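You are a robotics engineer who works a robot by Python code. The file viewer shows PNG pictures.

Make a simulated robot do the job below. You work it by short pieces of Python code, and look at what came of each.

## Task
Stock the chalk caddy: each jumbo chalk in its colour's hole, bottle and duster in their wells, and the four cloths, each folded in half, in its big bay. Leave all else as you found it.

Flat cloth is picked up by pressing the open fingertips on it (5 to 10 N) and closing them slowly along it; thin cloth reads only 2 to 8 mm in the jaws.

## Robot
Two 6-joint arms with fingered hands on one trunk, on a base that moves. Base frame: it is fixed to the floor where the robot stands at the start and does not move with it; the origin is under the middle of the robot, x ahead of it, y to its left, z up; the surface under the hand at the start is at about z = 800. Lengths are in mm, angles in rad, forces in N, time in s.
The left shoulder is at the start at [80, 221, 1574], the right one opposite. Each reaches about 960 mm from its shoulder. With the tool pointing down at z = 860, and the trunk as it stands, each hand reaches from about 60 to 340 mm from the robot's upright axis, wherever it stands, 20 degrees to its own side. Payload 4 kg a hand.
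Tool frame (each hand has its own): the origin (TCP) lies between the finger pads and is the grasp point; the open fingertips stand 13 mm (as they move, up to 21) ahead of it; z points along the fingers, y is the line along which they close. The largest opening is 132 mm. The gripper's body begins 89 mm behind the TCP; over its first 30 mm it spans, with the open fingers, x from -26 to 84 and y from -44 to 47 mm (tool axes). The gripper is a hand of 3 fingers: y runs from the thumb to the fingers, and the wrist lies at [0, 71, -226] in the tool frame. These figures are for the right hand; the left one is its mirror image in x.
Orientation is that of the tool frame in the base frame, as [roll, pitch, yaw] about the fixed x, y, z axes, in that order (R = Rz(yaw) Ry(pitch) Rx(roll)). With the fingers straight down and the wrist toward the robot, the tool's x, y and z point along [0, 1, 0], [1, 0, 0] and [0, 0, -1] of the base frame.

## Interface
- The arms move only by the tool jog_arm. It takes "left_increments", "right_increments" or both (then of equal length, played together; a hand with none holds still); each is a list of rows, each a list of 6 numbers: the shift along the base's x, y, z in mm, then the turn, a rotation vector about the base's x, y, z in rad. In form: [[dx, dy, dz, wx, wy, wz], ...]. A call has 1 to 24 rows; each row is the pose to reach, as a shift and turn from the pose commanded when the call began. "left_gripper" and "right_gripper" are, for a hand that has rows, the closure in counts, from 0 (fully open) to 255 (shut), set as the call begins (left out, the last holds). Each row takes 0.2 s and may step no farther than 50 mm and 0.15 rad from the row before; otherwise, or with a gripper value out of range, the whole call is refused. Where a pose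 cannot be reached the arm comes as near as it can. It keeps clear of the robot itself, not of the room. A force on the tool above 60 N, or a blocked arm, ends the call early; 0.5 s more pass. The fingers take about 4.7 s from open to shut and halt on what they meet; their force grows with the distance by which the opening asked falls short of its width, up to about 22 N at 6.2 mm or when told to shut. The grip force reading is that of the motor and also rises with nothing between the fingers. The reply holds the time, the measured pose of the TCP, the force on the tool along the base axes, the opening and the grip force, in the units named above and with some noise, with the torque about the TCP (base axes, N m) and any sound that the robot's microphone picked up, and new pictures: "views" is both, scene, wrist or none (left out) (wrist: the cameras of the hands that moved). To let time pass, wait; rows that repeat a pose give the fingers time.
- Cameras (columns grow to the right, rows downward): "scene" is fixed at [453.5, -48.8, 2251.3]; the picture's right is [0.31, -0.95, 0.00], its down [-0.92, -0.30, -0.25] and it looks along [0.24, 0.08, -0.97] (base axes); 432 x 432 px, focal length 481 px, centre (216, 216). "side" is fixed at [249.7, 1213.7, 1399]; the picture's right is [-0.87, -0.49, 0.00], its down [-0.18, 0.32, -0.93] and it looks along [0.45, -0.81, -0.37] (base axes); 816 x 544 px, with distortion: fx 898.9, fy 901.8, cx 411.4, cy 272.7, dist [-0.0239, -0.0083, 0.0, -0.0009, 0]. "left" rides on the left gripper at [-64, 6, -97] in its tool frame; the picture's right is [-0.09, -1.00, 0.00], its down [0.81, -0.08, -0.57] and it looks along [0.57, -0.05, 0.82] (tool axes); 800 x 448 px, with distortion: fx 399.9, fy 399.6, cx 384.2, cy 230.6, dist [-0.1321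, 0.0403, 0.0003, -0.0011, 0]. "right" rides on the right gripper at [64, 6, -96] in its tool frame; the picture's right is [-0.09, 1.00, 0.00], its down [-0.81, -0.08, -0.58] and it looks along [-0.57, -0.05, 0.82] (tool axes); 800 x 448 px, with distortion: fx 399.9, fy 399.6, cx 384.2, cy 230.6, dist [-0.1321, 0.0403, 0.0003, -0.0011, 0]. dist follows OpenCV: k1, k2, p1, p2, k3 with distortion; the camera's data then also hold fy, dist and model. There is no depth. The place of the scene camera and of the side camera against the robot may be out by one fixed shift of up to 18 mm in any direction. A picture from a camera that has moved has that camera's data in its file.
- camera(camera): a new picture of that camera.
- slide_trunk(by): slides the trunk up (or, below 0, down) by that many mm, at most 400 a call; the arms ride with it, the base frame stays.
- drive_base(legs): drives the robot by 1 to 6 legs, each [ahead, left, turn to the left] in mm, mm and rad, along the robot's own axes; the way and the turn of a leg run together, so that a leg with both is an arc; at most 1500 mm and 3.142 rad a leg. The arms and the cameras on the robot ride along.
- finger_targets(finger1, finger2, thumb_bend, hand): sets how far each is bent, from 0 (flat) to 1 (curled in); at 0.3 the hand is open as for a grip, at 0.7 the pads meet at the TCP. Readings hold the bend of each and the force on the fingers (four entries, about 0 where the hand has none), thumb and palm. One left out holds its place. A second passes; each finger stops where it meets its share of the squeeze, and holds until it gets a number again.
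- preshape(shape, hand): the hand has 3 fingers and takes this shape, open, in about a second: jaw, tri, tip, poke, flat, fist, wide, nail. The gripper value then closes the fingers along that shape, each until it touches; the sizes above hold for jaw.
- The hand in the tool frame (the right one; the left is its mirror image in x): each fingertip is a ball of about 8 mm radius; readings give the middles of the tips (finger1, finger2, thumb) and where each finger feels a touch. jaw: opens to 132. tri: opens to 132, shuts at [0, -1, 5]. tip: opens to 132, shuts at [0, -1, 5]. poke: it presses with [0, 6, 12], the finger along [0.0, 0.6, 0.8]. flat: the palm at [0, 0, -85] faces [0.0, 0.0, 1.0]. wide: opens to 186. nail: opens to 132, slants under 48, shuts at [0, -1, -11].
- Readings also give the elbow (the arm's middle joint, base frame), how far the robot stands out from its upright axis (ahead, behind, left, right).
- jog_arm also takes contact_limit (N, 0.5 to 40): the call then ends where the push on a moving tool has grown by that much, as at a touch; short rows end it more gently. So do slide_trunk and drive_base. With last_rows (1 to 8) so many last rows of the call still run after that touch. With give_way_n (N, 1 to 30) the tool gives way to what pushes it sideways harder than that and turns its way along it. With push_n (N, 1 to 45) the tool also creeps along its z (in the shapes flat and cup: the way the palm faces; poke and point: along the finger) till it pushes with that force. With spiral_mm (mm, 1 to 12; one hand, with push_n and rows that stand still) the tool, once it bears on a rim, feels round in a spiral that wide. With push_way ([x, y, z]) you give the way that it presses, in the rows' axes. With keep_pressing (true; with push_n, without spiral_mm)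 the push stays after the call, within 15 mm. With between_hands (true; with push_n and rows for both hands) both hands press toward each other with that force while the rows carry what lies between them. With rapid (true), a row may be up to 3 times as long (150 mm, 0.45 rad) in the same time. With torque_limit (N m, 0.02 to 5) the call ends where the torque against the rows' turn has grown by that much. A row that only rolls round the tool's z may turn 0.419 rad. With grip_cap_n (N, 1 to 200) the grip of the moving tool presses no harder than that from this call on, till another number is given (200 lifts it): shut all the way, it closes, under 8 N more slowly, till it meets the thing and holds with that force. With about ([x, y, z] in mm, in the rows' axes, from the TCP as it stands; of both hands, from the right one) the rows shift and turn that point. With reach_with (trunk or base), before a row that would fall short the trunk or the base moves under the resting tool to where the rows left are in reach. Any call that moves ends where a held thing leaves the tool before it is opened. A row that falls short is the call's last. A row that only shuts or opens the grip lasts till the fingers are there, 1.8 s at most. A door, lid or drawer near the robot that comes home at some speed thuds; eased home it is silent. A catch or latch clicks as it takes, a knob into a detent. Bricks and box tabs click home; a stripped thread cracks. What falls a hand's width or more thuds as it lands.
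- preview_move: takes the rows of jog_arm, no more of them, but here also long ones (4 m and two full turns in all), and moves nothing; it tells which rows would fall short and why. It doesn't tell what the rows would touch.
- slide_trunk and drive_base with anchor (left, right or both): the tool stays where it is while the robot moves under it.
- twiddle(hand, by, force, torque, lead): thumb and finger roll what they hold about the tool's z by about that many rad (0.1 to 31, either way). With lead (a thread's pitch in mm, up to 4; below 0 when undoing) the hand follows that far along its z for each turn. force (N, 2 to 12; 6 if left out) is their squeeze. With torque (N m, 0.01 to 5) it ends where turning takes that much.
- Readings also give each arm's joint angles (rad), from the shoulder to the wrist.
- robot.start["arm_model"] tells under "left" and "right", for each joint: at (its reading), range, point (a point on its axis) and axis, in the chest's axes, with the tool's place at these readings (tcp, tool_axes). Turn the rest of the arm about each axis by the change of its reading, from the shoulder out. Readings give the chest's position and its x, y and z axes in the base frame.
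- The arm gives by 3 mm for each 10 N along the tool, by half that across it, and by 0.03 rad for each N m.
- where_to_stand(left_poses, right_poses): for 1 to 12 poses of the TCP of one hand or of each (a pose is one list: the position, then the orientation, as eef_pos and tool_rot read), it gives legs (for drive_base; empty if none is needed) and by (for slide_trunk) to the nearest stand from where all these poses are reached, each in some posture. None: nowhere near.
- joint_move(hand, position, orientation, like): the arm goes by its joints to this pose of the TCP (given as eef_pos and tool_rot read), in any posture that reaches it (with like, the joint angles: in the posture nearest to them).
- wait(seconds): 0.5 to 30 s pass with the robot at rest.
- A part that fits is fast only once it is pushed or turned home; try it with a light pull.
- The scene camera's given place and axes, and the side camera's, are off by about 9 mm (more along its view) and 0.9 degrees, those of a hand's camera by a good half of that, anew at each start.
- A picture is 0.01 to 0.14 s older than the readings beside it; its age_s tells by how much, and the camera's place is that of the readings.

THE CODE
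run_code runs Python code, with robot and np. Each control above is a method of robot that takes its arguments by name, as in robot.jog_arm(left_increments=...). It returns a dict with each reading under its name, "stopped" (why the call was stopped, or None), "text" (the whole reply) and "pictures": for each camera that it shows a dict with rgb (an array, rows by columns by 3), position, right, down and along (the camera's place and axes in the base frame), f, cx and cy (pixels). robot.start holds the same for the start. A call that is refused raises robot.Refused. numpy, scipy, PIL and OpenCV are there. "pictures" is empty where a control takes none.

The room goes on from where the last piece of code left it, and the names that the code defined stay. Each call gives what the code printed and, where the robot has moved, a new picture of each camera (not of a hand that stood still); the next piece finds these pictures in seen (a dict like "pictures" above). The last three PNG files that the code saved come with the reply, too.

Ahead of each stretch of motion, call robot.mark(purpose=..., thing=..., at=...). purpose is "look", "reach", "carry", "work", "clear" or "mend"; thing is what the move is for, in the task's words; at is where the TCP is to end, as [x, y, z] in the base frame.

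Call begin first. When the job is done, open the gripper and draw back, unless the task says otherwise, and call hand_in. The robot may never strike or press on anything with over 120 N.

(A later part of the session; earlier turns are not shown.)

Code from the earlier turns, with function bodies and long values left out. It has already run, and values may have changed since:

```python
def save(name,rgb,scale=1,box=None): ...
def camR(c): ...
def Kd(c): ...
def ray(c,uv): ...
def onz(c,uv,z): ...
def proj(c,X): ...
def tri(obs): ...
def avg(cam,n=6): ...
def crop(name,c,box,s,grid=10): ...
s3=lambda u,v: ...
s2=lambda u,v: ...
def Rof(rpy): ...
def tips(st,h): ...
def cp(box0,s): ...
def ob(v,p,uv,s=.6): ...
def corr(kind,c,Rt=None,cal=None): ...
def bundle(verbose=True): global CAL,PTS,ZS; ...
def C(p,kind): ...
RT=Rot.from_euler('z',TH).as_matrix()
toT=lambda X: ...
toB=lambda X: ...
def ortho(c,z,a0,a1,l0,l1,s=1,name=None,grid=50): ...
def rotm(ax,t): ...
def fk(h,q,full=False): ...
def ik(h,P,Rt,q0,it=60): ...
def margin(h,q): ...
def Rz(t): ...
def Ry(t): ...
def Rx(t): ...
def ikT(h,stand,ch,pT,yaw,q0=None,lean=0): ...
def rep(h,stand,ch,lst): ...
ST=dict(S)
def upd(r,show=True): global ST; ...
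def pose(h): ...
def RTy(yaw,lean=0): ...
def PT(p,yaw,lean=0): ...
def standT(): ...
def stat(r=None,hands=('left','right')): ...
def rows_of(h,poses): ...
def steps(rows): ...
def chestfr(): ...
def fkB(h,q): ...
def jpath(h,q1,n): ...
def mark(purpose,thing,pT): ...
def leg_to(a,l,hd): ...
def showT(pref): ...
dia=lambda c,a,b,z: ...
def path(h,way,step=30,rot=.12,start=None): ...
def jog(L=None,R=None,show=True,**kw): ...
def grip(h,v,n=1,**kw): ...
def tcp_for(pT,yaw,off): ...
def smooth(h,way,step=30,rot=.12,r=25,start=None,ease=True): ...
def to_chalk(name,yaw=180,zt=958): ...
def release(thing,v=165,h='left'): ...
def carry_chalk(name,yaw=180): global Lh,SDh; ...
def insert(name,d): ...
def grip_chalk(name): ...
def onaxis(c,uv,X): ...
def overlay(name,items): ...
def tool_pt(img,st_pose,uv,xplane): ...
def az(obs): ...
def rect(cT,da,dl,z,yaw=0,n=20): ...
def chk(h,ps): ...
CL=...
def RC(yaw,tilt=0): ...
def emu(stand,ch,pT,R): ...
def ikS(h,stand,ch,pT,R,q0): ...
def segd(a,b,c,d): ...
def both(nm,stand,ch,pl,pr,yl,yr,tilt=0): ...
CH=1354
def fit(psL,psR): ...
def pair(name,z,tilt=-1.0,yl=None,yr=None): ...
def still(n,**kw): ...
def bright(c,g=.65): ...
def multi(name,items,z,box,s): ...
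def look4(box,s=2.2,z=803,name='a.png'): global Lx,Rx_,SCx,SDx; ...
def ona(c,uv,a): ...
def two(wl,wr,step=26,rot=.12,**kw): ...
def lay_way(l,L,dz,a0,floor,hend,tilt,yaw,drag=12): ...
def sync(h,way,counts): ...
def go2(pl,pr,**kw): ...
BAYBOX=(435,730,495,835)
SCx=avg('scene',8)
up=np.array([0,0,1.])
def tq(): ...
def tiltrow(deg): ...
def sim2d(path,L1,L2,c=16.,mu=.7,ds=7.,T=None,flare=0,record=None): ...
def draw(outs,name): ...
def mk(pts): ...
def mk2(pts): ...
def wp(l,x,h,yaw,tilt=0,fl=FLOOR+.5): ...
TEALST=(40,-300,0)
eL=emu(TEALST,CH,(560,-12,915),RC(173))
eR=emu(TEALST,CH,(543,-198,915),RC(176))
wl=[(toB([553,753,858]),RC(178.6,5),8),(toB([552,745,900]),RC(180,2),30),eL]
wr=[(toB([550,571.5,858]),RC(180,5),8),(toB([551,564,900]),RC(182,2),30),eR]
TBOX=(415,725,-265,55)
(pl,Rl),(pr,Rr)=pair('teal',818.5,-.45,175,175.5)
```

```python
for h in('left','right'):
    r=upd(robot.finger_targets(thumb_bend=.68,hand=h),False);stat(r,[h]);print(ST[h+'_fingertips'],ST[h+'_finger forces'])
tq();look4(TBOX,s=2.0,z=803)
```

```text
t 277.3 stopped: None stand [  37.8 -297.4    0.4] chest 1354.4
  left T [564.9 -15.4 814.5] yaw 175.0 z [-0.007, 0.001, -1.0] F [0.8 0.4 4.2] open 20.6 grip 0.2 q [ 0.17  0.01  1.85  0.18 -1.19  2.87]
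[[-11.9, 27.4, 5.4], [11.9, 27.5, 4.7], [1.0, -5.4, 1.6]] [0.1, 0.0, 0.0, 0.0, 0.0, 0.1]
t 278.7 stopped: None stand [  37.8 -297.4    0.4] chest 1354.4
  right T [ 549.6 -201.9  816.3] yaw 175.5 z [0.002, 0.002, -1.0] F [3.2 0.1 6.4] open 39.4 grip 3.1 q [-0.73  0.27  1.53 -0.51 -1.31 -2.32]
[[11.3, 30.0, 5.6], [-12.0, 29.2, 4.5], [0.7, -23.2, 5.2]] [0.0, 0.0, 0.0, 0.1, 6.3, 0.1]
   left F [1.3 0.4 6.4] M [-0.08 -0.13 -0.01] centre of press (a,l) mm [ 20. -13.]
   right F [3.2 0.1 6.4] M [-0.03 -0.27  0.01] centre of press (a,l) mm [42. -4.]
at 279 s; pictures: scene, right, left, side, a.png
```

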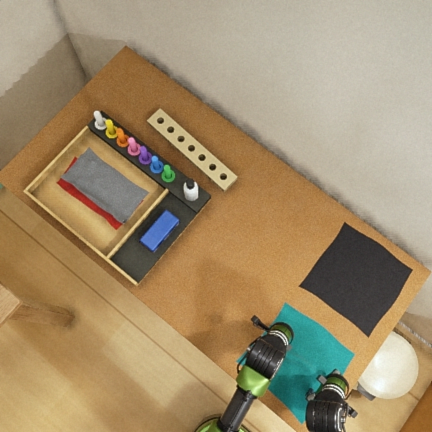

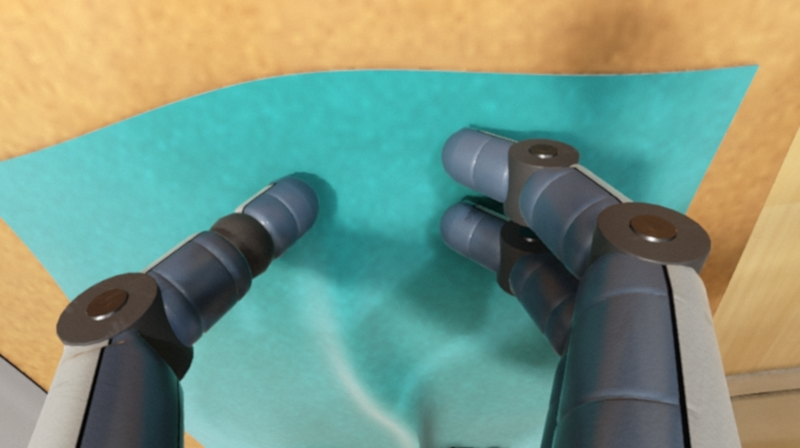

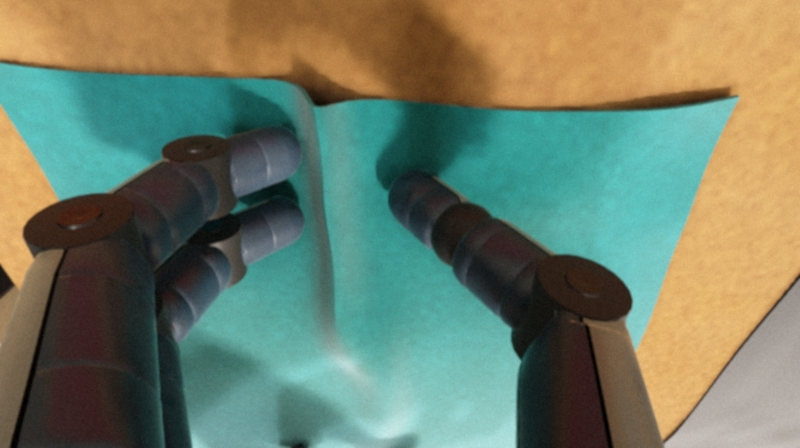

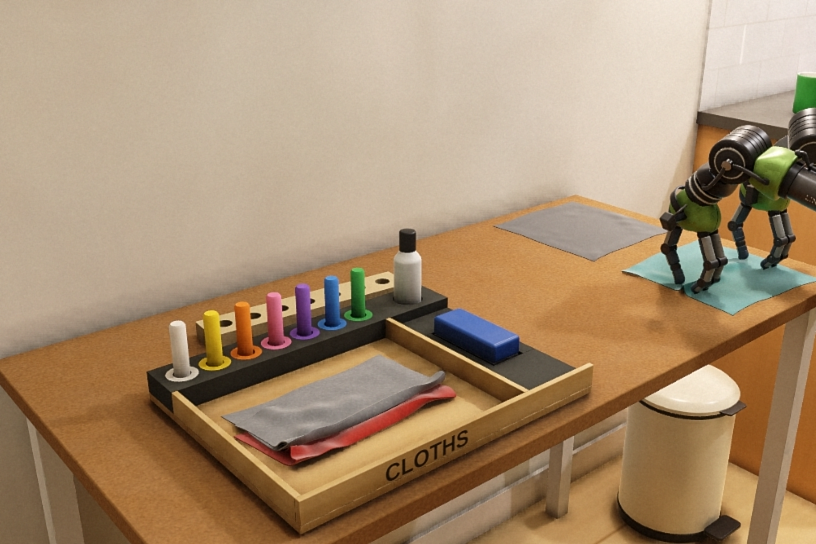

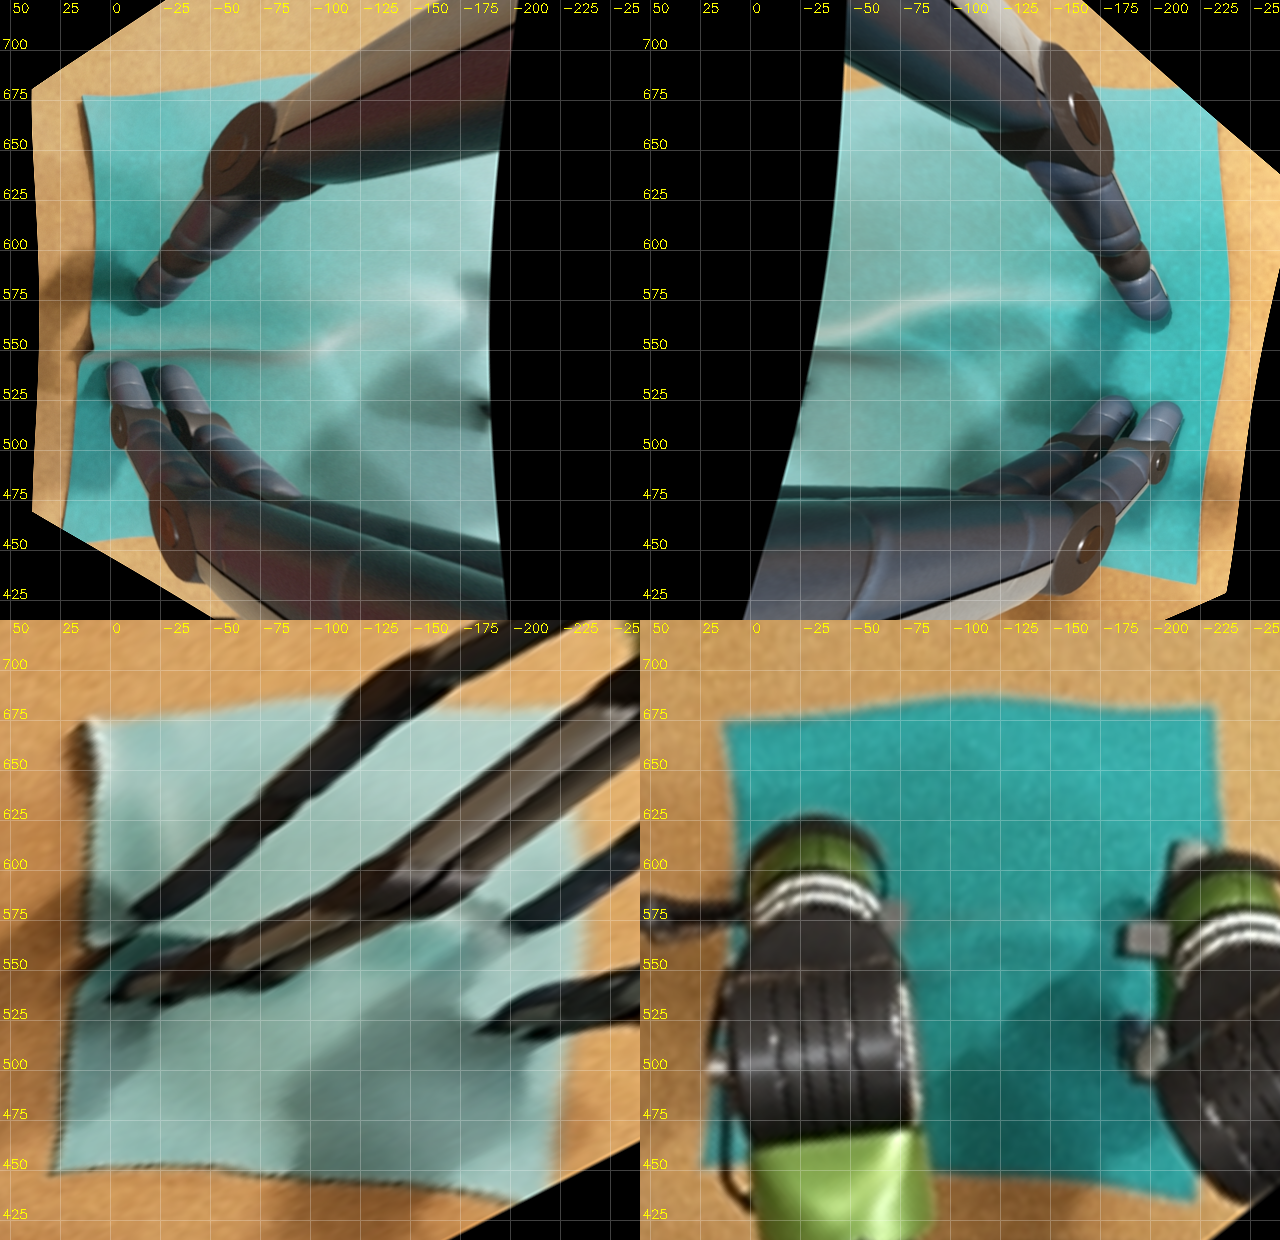

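```python
r=upd(robot.jog_arm(right_increments=[tiltrow(.7)]*3,push_n=4.5),False);stat(r,['right']);tq();print(ST['right_fingertips'],ST['right_finger forces'])
h='right'
r=upd(robot.finger_targets(thumb_bend=.68,hand=h),False);stat(r,[h]);print(ST[h+'_fingertips'],ST[h+'_finger forces'])
tq();look4(TBOX,s=2.0,z=803)
```

```text
t 279.8 stopped: stopped in row 3 (left hand): the held thing left the tool; the commanded pose is now the measured one stand [  37.7 -297.5    0.4] chest 1354.2
  right T [ 548.9 -201.8  816.4] yaw 175.5 z [0.007, 0.001, -1.0] F [-0.5 -0.5  0.1] open 35.4 grip 0.0 q [-0.73  0.26  1.54 -0.51 -1.31 -2.31]
   left F [-0.   0.6  0.8] M [-0.13 -0.06  0.01] centre of press (a,l) mm [  74. -159.]
   right F [-0.5 -0.5  0.1] M [ 0.08 -0.11  0.  ] centre of press (a,l) mm [215. 167.]
[[11.3, 30.0, 5.6], [-12.0, 29.2, 4.5], [0.2, -18.9, 4.5]] [0.0, 0.1, 0.0, 0.0, 0.0, 0.0]
t 280.8 stopped: None stand [  37.8 -297.4    0.4] chest 1354.4
  right T [ 549.1 -201.9  816.2] yaw 175.5 z [0.007, 0.001, -1.0] F [-0.2 -0.5  1. ] open 29.3 grip 0.0 q [-0.73  0.26  1.53 -0.51 -1.3  -2.31]
[[11.3, 30.0, 5.6], [-12.0, 29.2, 4.5], [-0.2, -12.4, 3.0]] [0.0, 0.1, 0.1, 0.1, 0.1, 0.0]
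   left F [-0.2  0.6  1.7] M [-0.09 -0.02  0.01] centre of press (a,l) mm [ 13. -52.]
   right F [-0.2 -0.5  1. ] M [ 0.05 -0.09  0.  ] centre of press (a,l) mm [86. 54.]
at 281 s; pictures: scene, right, side, a.png
```

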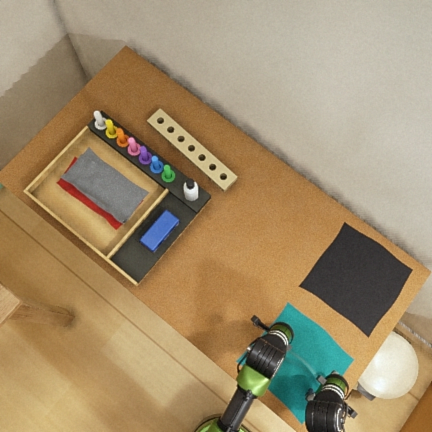

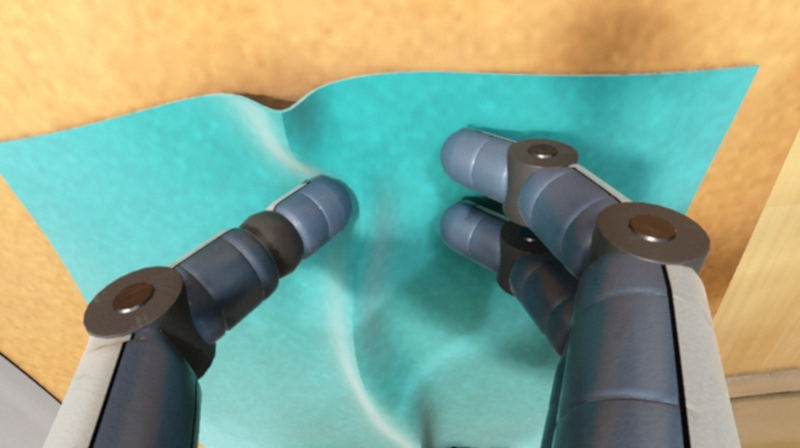

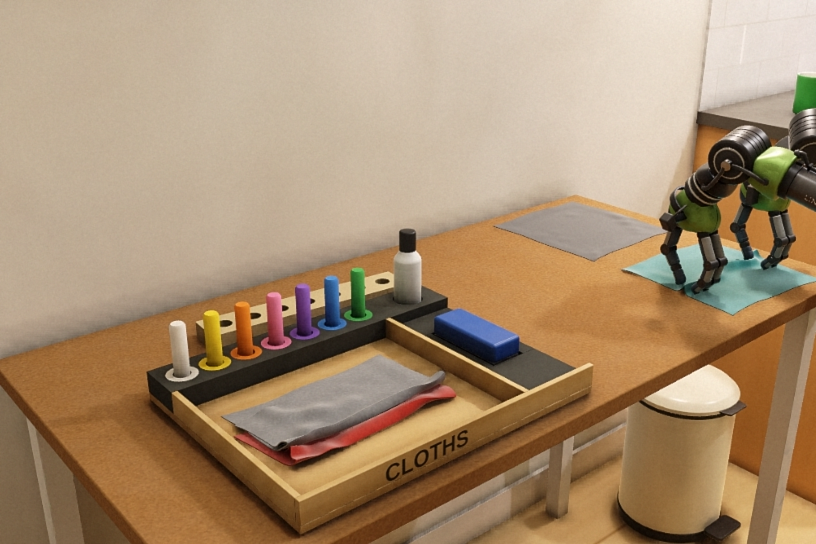

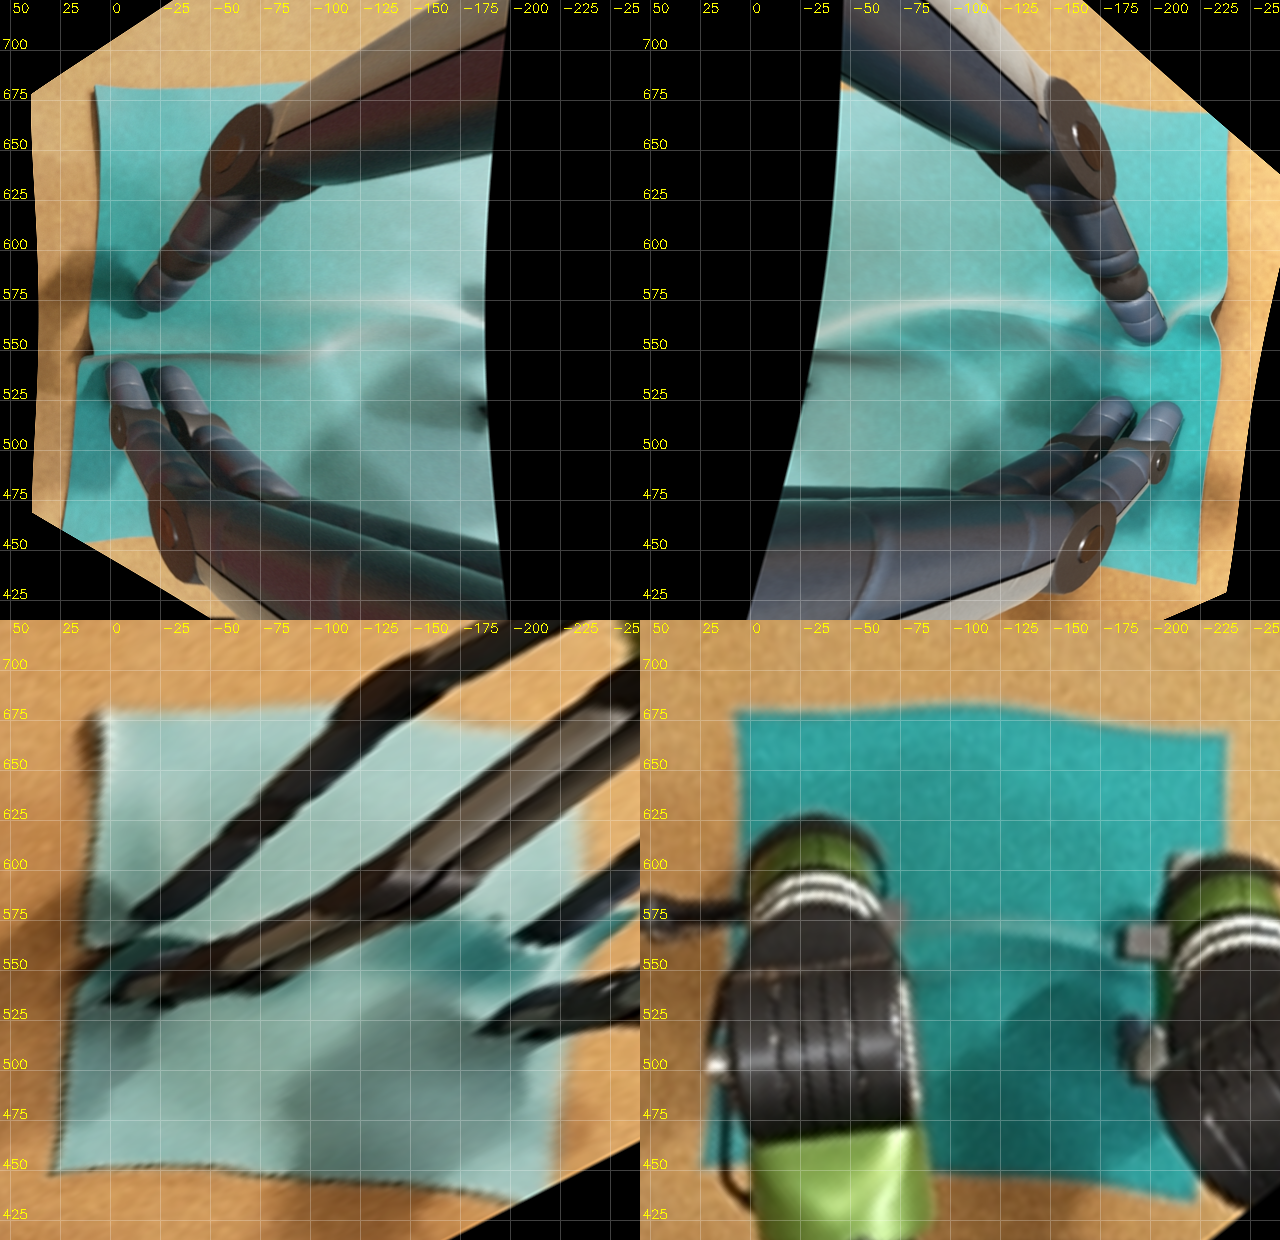

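```python
mark('mend','teal cloth',[542,-203,815])
Rr=RC(175.5,-.5)
r=jog(R=[(toB([548,-202,826]),Rr),(toB([546,-202.5,831]),Rr),(toB([543,-203,831]),Rr)],right_gripper=172)
mark('work','teal cloth',[565,-16,815])
r=upd(robot.jog_arm(left_increments=[[0]*6]*3,push_n=5),False);stat(r,['left']);print(ST['left_fingertips'])
r=grip('left',255,8,push_n=5)
tq();look4(TBOX,s=2.0,z=803)
```

```text
t 281.7 stopped: None stand [  37.8 -297.4    0.4] chest 1354.4
  right T [ 542.8 -202.7  831.3] yaw 175.5 z [-0.006, 0.003, -1.0] F [-0.1 -0.   0.1] open 42.9 grip 0.1 q [-0.73  0.26  1.58 -0.5  -1.36 -2.34]
t 282.9 stopped: None stand [  37.7 -297.5    0.4] chest 1354.4
  left T [564.8 -15.5 814.8] yaw 175.0 z [-0.009, 0.001, -1.0] F [-1.5  0.9  4.9] open 27.8 grip 0.7 q [ 0.17  0.01  1.85  0.18 -1.19  2.87]
[[-12.2, 29.0, 4.9], [13.0, 29.0, 5.0], [-0.1, -11.4, 3.9]]
t 286.5 stopped: None stand [  37.8 -297.4    0.4] chest 1354.3
  left T [564.6 -15.3 814.7] yaw 174.9 z [-0.009, -0.001, -1.0] F [-2.2  1.2  4.4] open 2.9 grip 22.1 q [ 0.17  0.01  1.85  0.18 -1.19  2.87]
  tips [[-11.7, 15.3, 3.0], [12.5, 15.0, 5.8], [0.1, 2.4, 2.5]] [0.0, 0.0, 0.1, 0.1, 0.0, 0.0]
   left F [-2.2  1.2  4.4] M [-0.22 -0.14 -0.04] centre of press (a,l) mm [ 31. -49.]
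   right F [ 0.3 -0.1 -0.7] M [ 0.03  0.03 -0.01] centre of press (a,l) mm [-66.  61.]
at 287 s; pictures: scene, right, left, side, a.png
```

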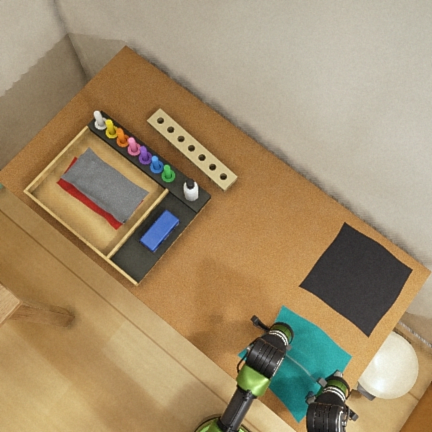

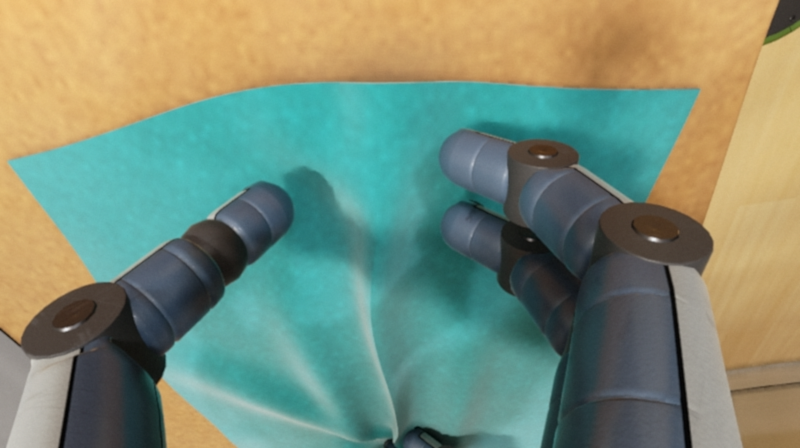

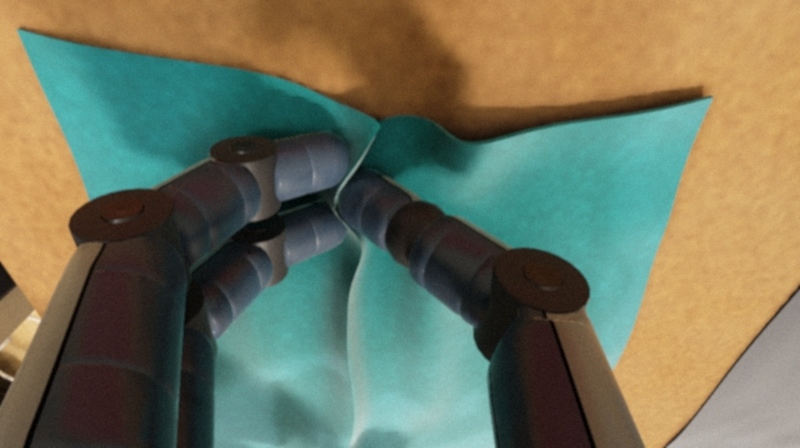

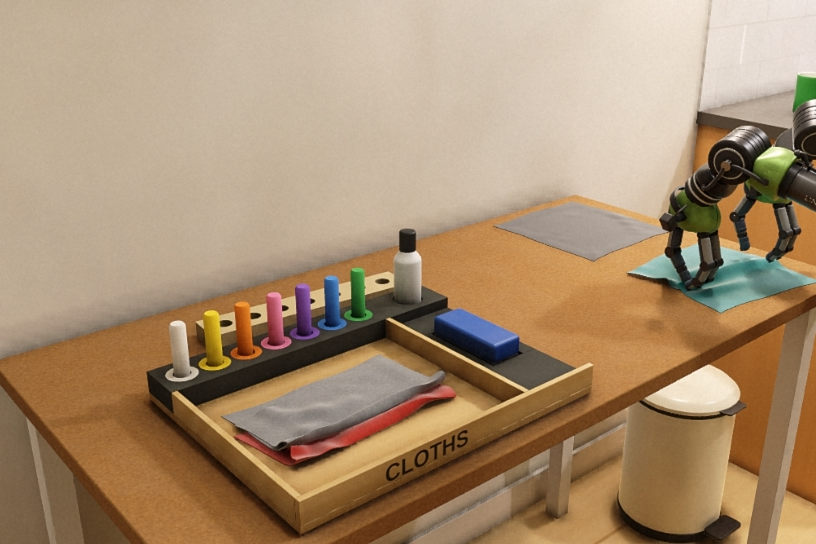

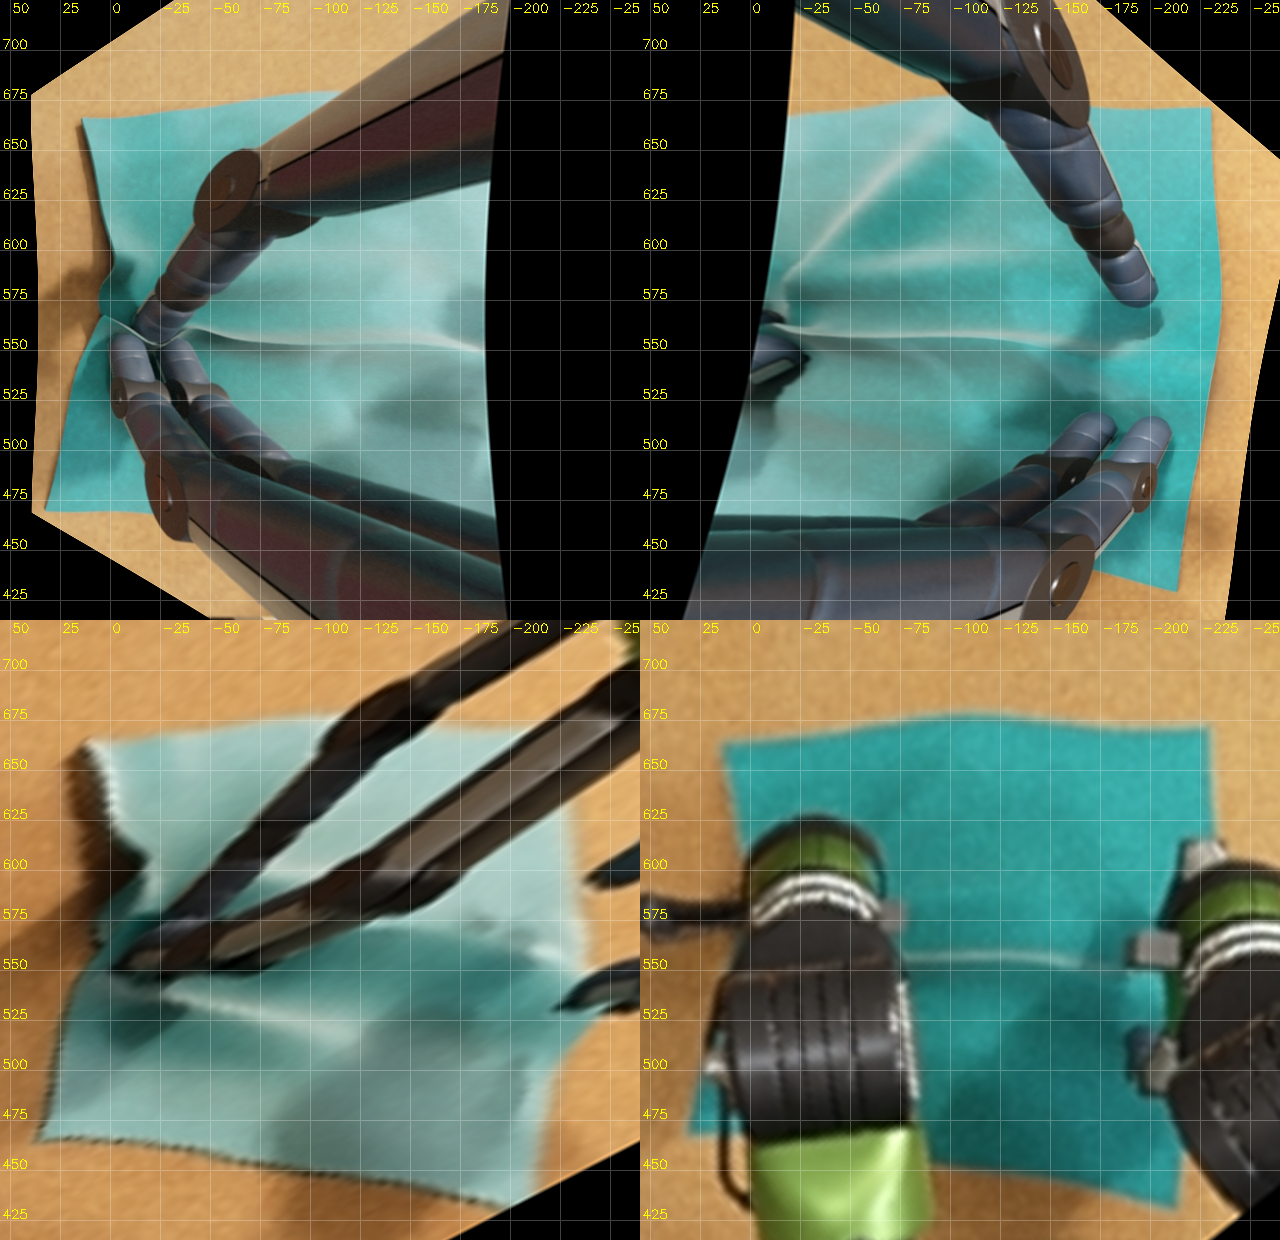

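```python
mark('work','teal cloth',[542,-201,815])
Rr=RC(176.5,-.5)
r=jog(R=[(toB([542,-200.5,823]),Rr),(toB([541.5,-200,817.5]),Rr)])
r=upd(robot.jog_arm(right_increments=[[0]*6]*4,push_n=5.5),False);stat(r,['right']);print(ST['right_fingertips'],ST['right_finger forces']);tq()
r=grip('right',255,8,push_n=5.5)
tq();look4(TBOX,s=2.0,z=803)
```

```text
t 287.4 stopped: None stand [  37.8 -297.4    0.4] chest 1354.4
  right T [ 541.6 -199.8  817.6] yaw 176.5 z [-0.007, 0.0, -1.0] F [0.3 0.1 0.2] open 42.9 grip 0.1 q [-0.74  0.26  1.55 -0.5  -1.32 -2.33]
t 288.5 stopped: None stand [  37.8 -297.4    0.4] chest 1354.5
  right T [ 541.7 -199.8  814.9] yaw 176.5 z [-0.005, 0.002, -1.0] F [-0.8 -1.5  6.8] open 44.1 grip 0.0 q [-0.74  0.26  1.54 -0.5  -1.31 -2.33]
[[12.1, 29.7, 4.6], [-11.6, 29.7, 5.5], [0.0, -30.5, 3.6]] [0.1, 0.0, 0.0, 0.0, 0.1, 0.0]
   left F [-1.4  1.3  3.9] M [-0.17 -0.15 -0.03] centre of press (a,l) mm [ 38. -43.]
   right F [-0.8 -1.5  6.8] M [0.01 0.09 0.02] centre of press (a,l) mm [-13.   1.]
t 291.9 stopped: None stand [  37.7 -297.5    0.4] chest 1354.4
  right T [ 541.5 -200.   813. ] yaw 176.5 z [-0.009, 0.001, -1.0] F [-1.2 -0.8  5.8] open 8.1 grip 22.1 q [-0.74  0.26  1.53 -0.5  -1.31 -2.33]
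  tips [[11.7, 11.8, 2.4], [-12.0, 12.9, 2.9], [-0.3, 1.6, -1.2]] [0.1, 0.1, 0.0, 0.1, 0.0, 0.0]
   left F [-1.6  1.3  4.8] M [-0.21 -0.12 -0.03] centre of press (a,l) mm [ 26. -44.]
   right F [-1.2 -0.8  5.8] M [-0.03  0.08 -0.01] centre of press (a,l) mm [-15.  -6.]
at 292 s; pictures: scene, right, side, a.png
```

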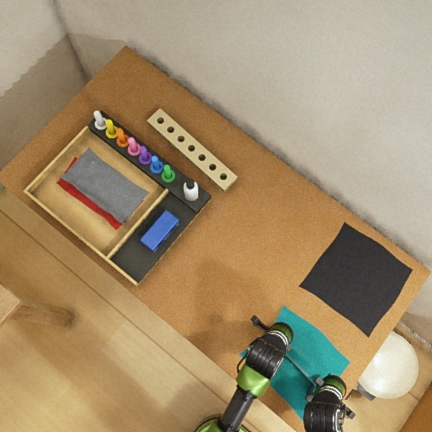

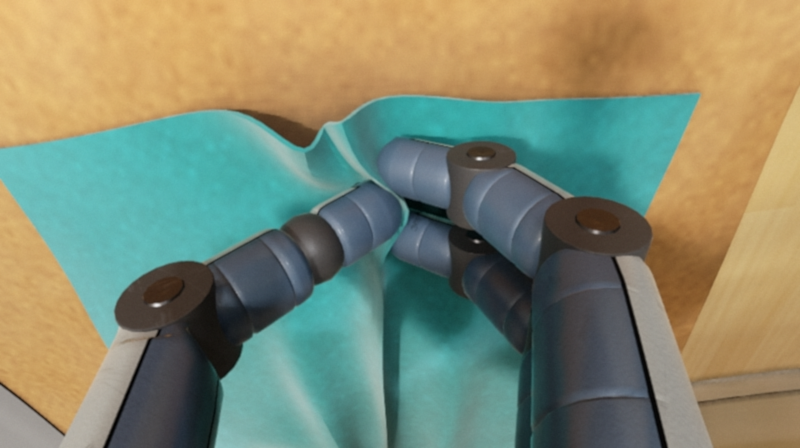

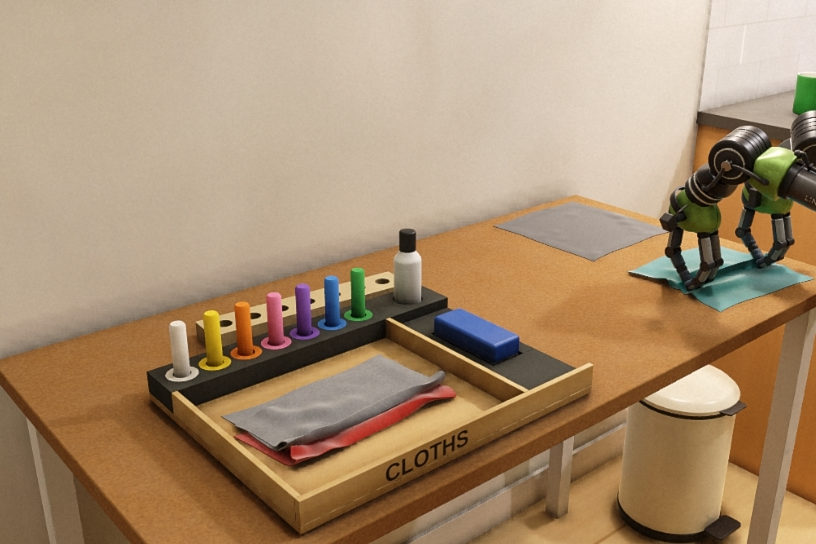

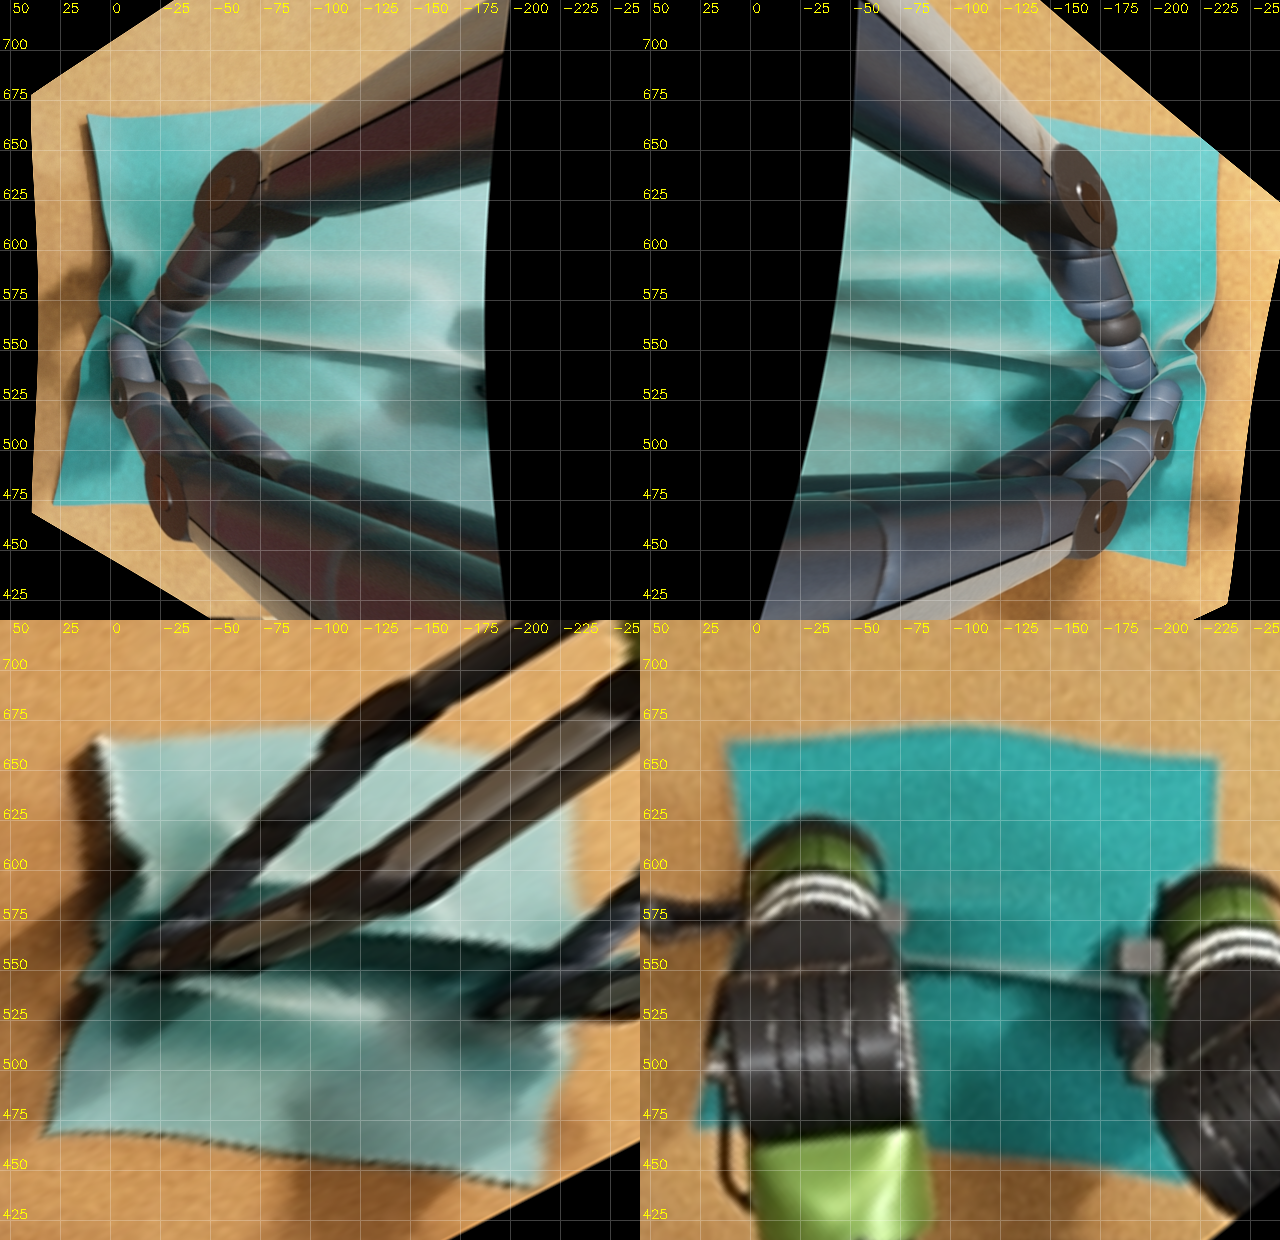

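```python
mark('mend','teal cloth',[556,-201,815])
r=upd(robot.jog_arm(left_increments=[tiltrow(-.8)]*2,right_increments=[tiltrow(-.8)]*2,push_n=4))
for h in('left','right'):
    r=upd(robot.finger_targets(finger1=.66,finger2=.66,thumb_bend=.5,hand=h),False);stat(r,[h]);print(ST[h+'_fingertips'],ST[h+'_finger forces'])
tq();look4(TBOX,s=2.0,z=803)
```

```text
t 292.7 stopped: None stand [  37.8 -297.4    0.4] chest 1354.3
  left T [564.6 -15.4 814.6] yaw 174.9 z [-0.021, -0.0, -1.0] F [-0.6  1.   4.6] open 2.9 grip 22.4 q [ 0.17  0.02  1.84  0.17 -1.21  2.88]
  right T [ 541.5 -200.   812.9] yaw 176.5 z [-0.021, -0.001, -1.0] F [ 0.3 -0.4  3. ] open 8.1 grip 22.3 q [-0.73  0.26  1.53 -0.48 -1.31 -2.33]
t 294.1 stopped: None stand [  37.7 -297.5    0.4] chest 1354.4
  left T [564.  -15.4 815.1] yaw 175.0 z [-0.018, 0.002, -1.0] F [-3.   1.   5.7] open 35.7 grip 0.0 q [ 0.17  0.02  1.85  0.17 -1.2   2.88]
[[-10.8, 13.7, 5.2], [11.6, 13.4, 5.4], [0.0, -35.0, 3.9]] [0.1, 0.0, 0.0, 0.0, 0.0, 0.0]
t 295.5 stopped: None stand [  37.7 -297.5    0.4] chest 1354.4
  right T [ 540.  -199.4  814.9] yaw 176.5 z [-0.016, 0.001, -1.0] F [-6.1  0.   8.3] open 30.2 grip 0.1 q [-0.73  0.26  1.53 -0.49 -1.31 -2.33]
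[[11.9, 13.1, 5.2], [-12.1, 14.2, 4.9], [0.0, -31.2, 2.9]] [0.1, 0.0, 0.0, 0.0, 0.1, 0.0]
   left F [-2.3  0.7  4.7] M [-0.12 -0.05 -0.01] centre of press (a,l) mm [ 10. -26.]
   right F [-6.1  0.   8.3] M [ 0.04 -0.21  0.01] centre of press (a,l) mm [25.  4.]
at 296 s; pictures: scene, right, left, side, a.png
```

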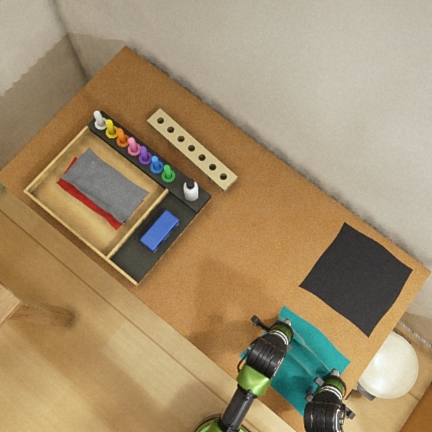

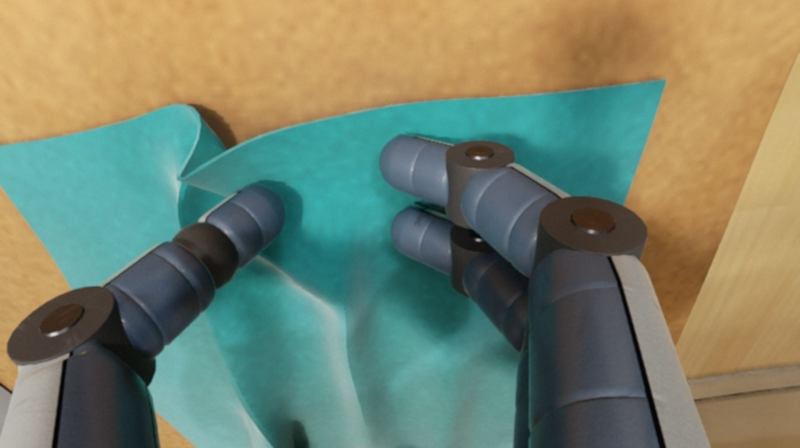

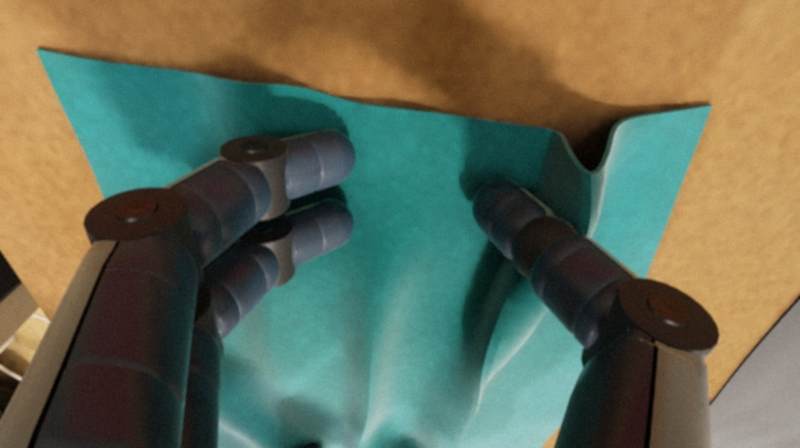

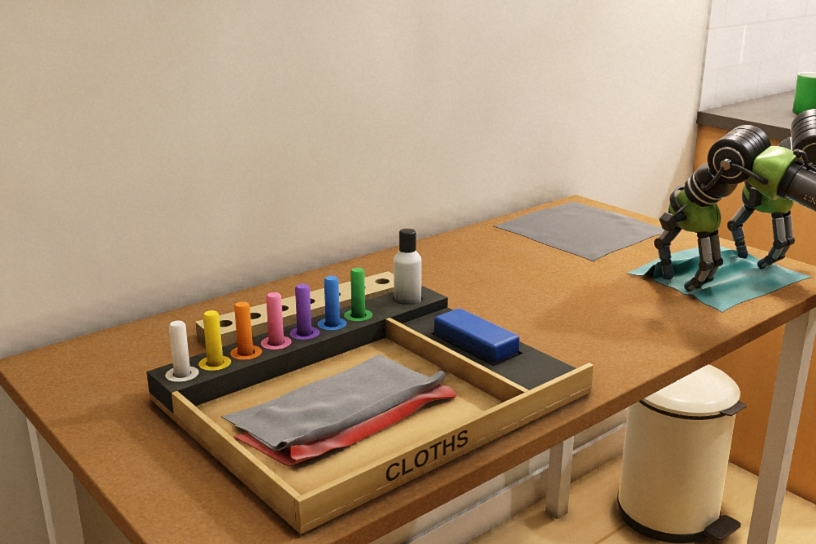

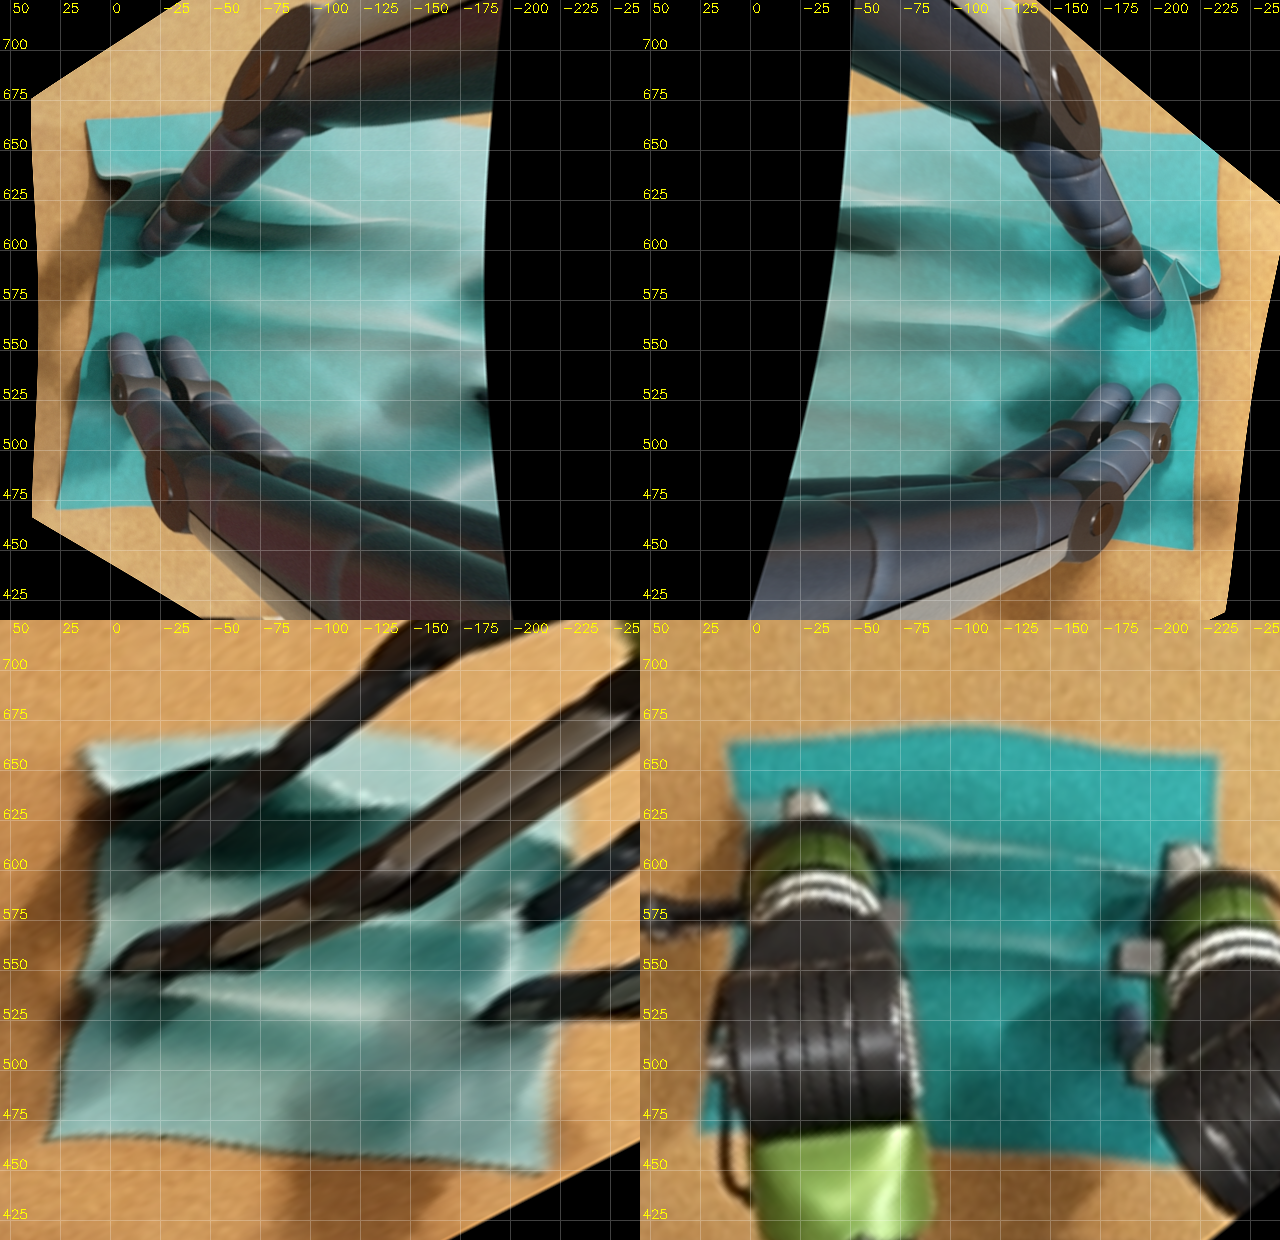

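```python
mark('mend','teal cloth',[652,-205,824])
Rl=RC(175,-12);Rr=RC(176,-12)
wl=[(toB([562,-15.4,846]),RC(175,-4),15),(toB([615,-13,853]),Rl,18),(toB([615,-13,826.5]),Rl)]
wr=[(toB([538,-199.5,846]),RC(176.5,-4),15),(toB([603,-201,853]),Rr,18),(toB([603,-201,826.5]),Rr)]
r=two(wl,wr,step=20)
print(ST['left_fingertips'],ST['right_fingertips'])
def shiftrows(d,n,n0=0): return [[0]*6]*n0+[list(RT@np.array(d,float)*s)+[0,0,0] for s in np.linspace(0,1,n+1)[1:]]
r=upd(robot.jog_arm(left_increments=shiftrows([54,-4,0],6,4),right_increments=shiftrows([48,-4,0],6,4),push_n=3.5));tq()
TBOX=(430,750,-265,55);look4(TBOX,s=2.0,z=803)
```

```text
t 296.7 stopped: stopped in row 3 (left hand): the held thing left the tool; the commanded pose is now the measured one stand [  37.9 -297.5    0.4] chest 1354.3
  left T [573.3 -14.8 840.9] yaw 174.9 z [-0.088, 0.008, -0.996] F [-0.1  0.7 -0.1] open 42.3 grip 0.0 q [ 0.15  0.1   1.85  0.14 -1.35  2.9 ]
  right T [ 552.4 -200.8  840.8] yaw 176.5 z [-0.099, 0.004, -0.995] F [-0.2 -0.2 -0.3] open 42.3 grip 0.1 q [-0.69  0.33  1.53 -0.41 -1.42 -2.41]
[[-10.8, 13.7, 5.2], [11.8, 14.0, 6.3], [0.3, -42.0, 3.9]] [[11.5, 14.2, 4.9], [-12.1, 14.2, 4.9], [0.0, -41.9, 4.5]]
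t 299.3 stopped: None stand [  37.8 -297.4    0.4] chest 1354.3
  left T [626.  -18.9 828.2] yaw 174.9 z [-0.088, 0.008, -0.996] F [-1.1  0.4  0.8] open 42.3 grip 0.2 q [ 0.13  0.22  1.65  0.13 -1.27  2.92]
  right T [ 598.5 -204.8  825.8] yaw 176.5 z [-0.099, 0.004, -0.995] F [-0.2  0.6 -0.1] open 42.3 grip 0.0 q [-0.63  0.42  1.36 -0.39 -1.31 -2.43]
   left F [-1.1  0.4  0.8] M [-0.07 -0.16  0.02] centre of press (a,l) mm [205. -83.]
   right F [-0.2  0.6 -0.1] M [-0.09 -0.04 -0.02] centre of press (a,l) mm [  71. -187.]
at 299 s; pictures: scene, right, left, side, a.png
```

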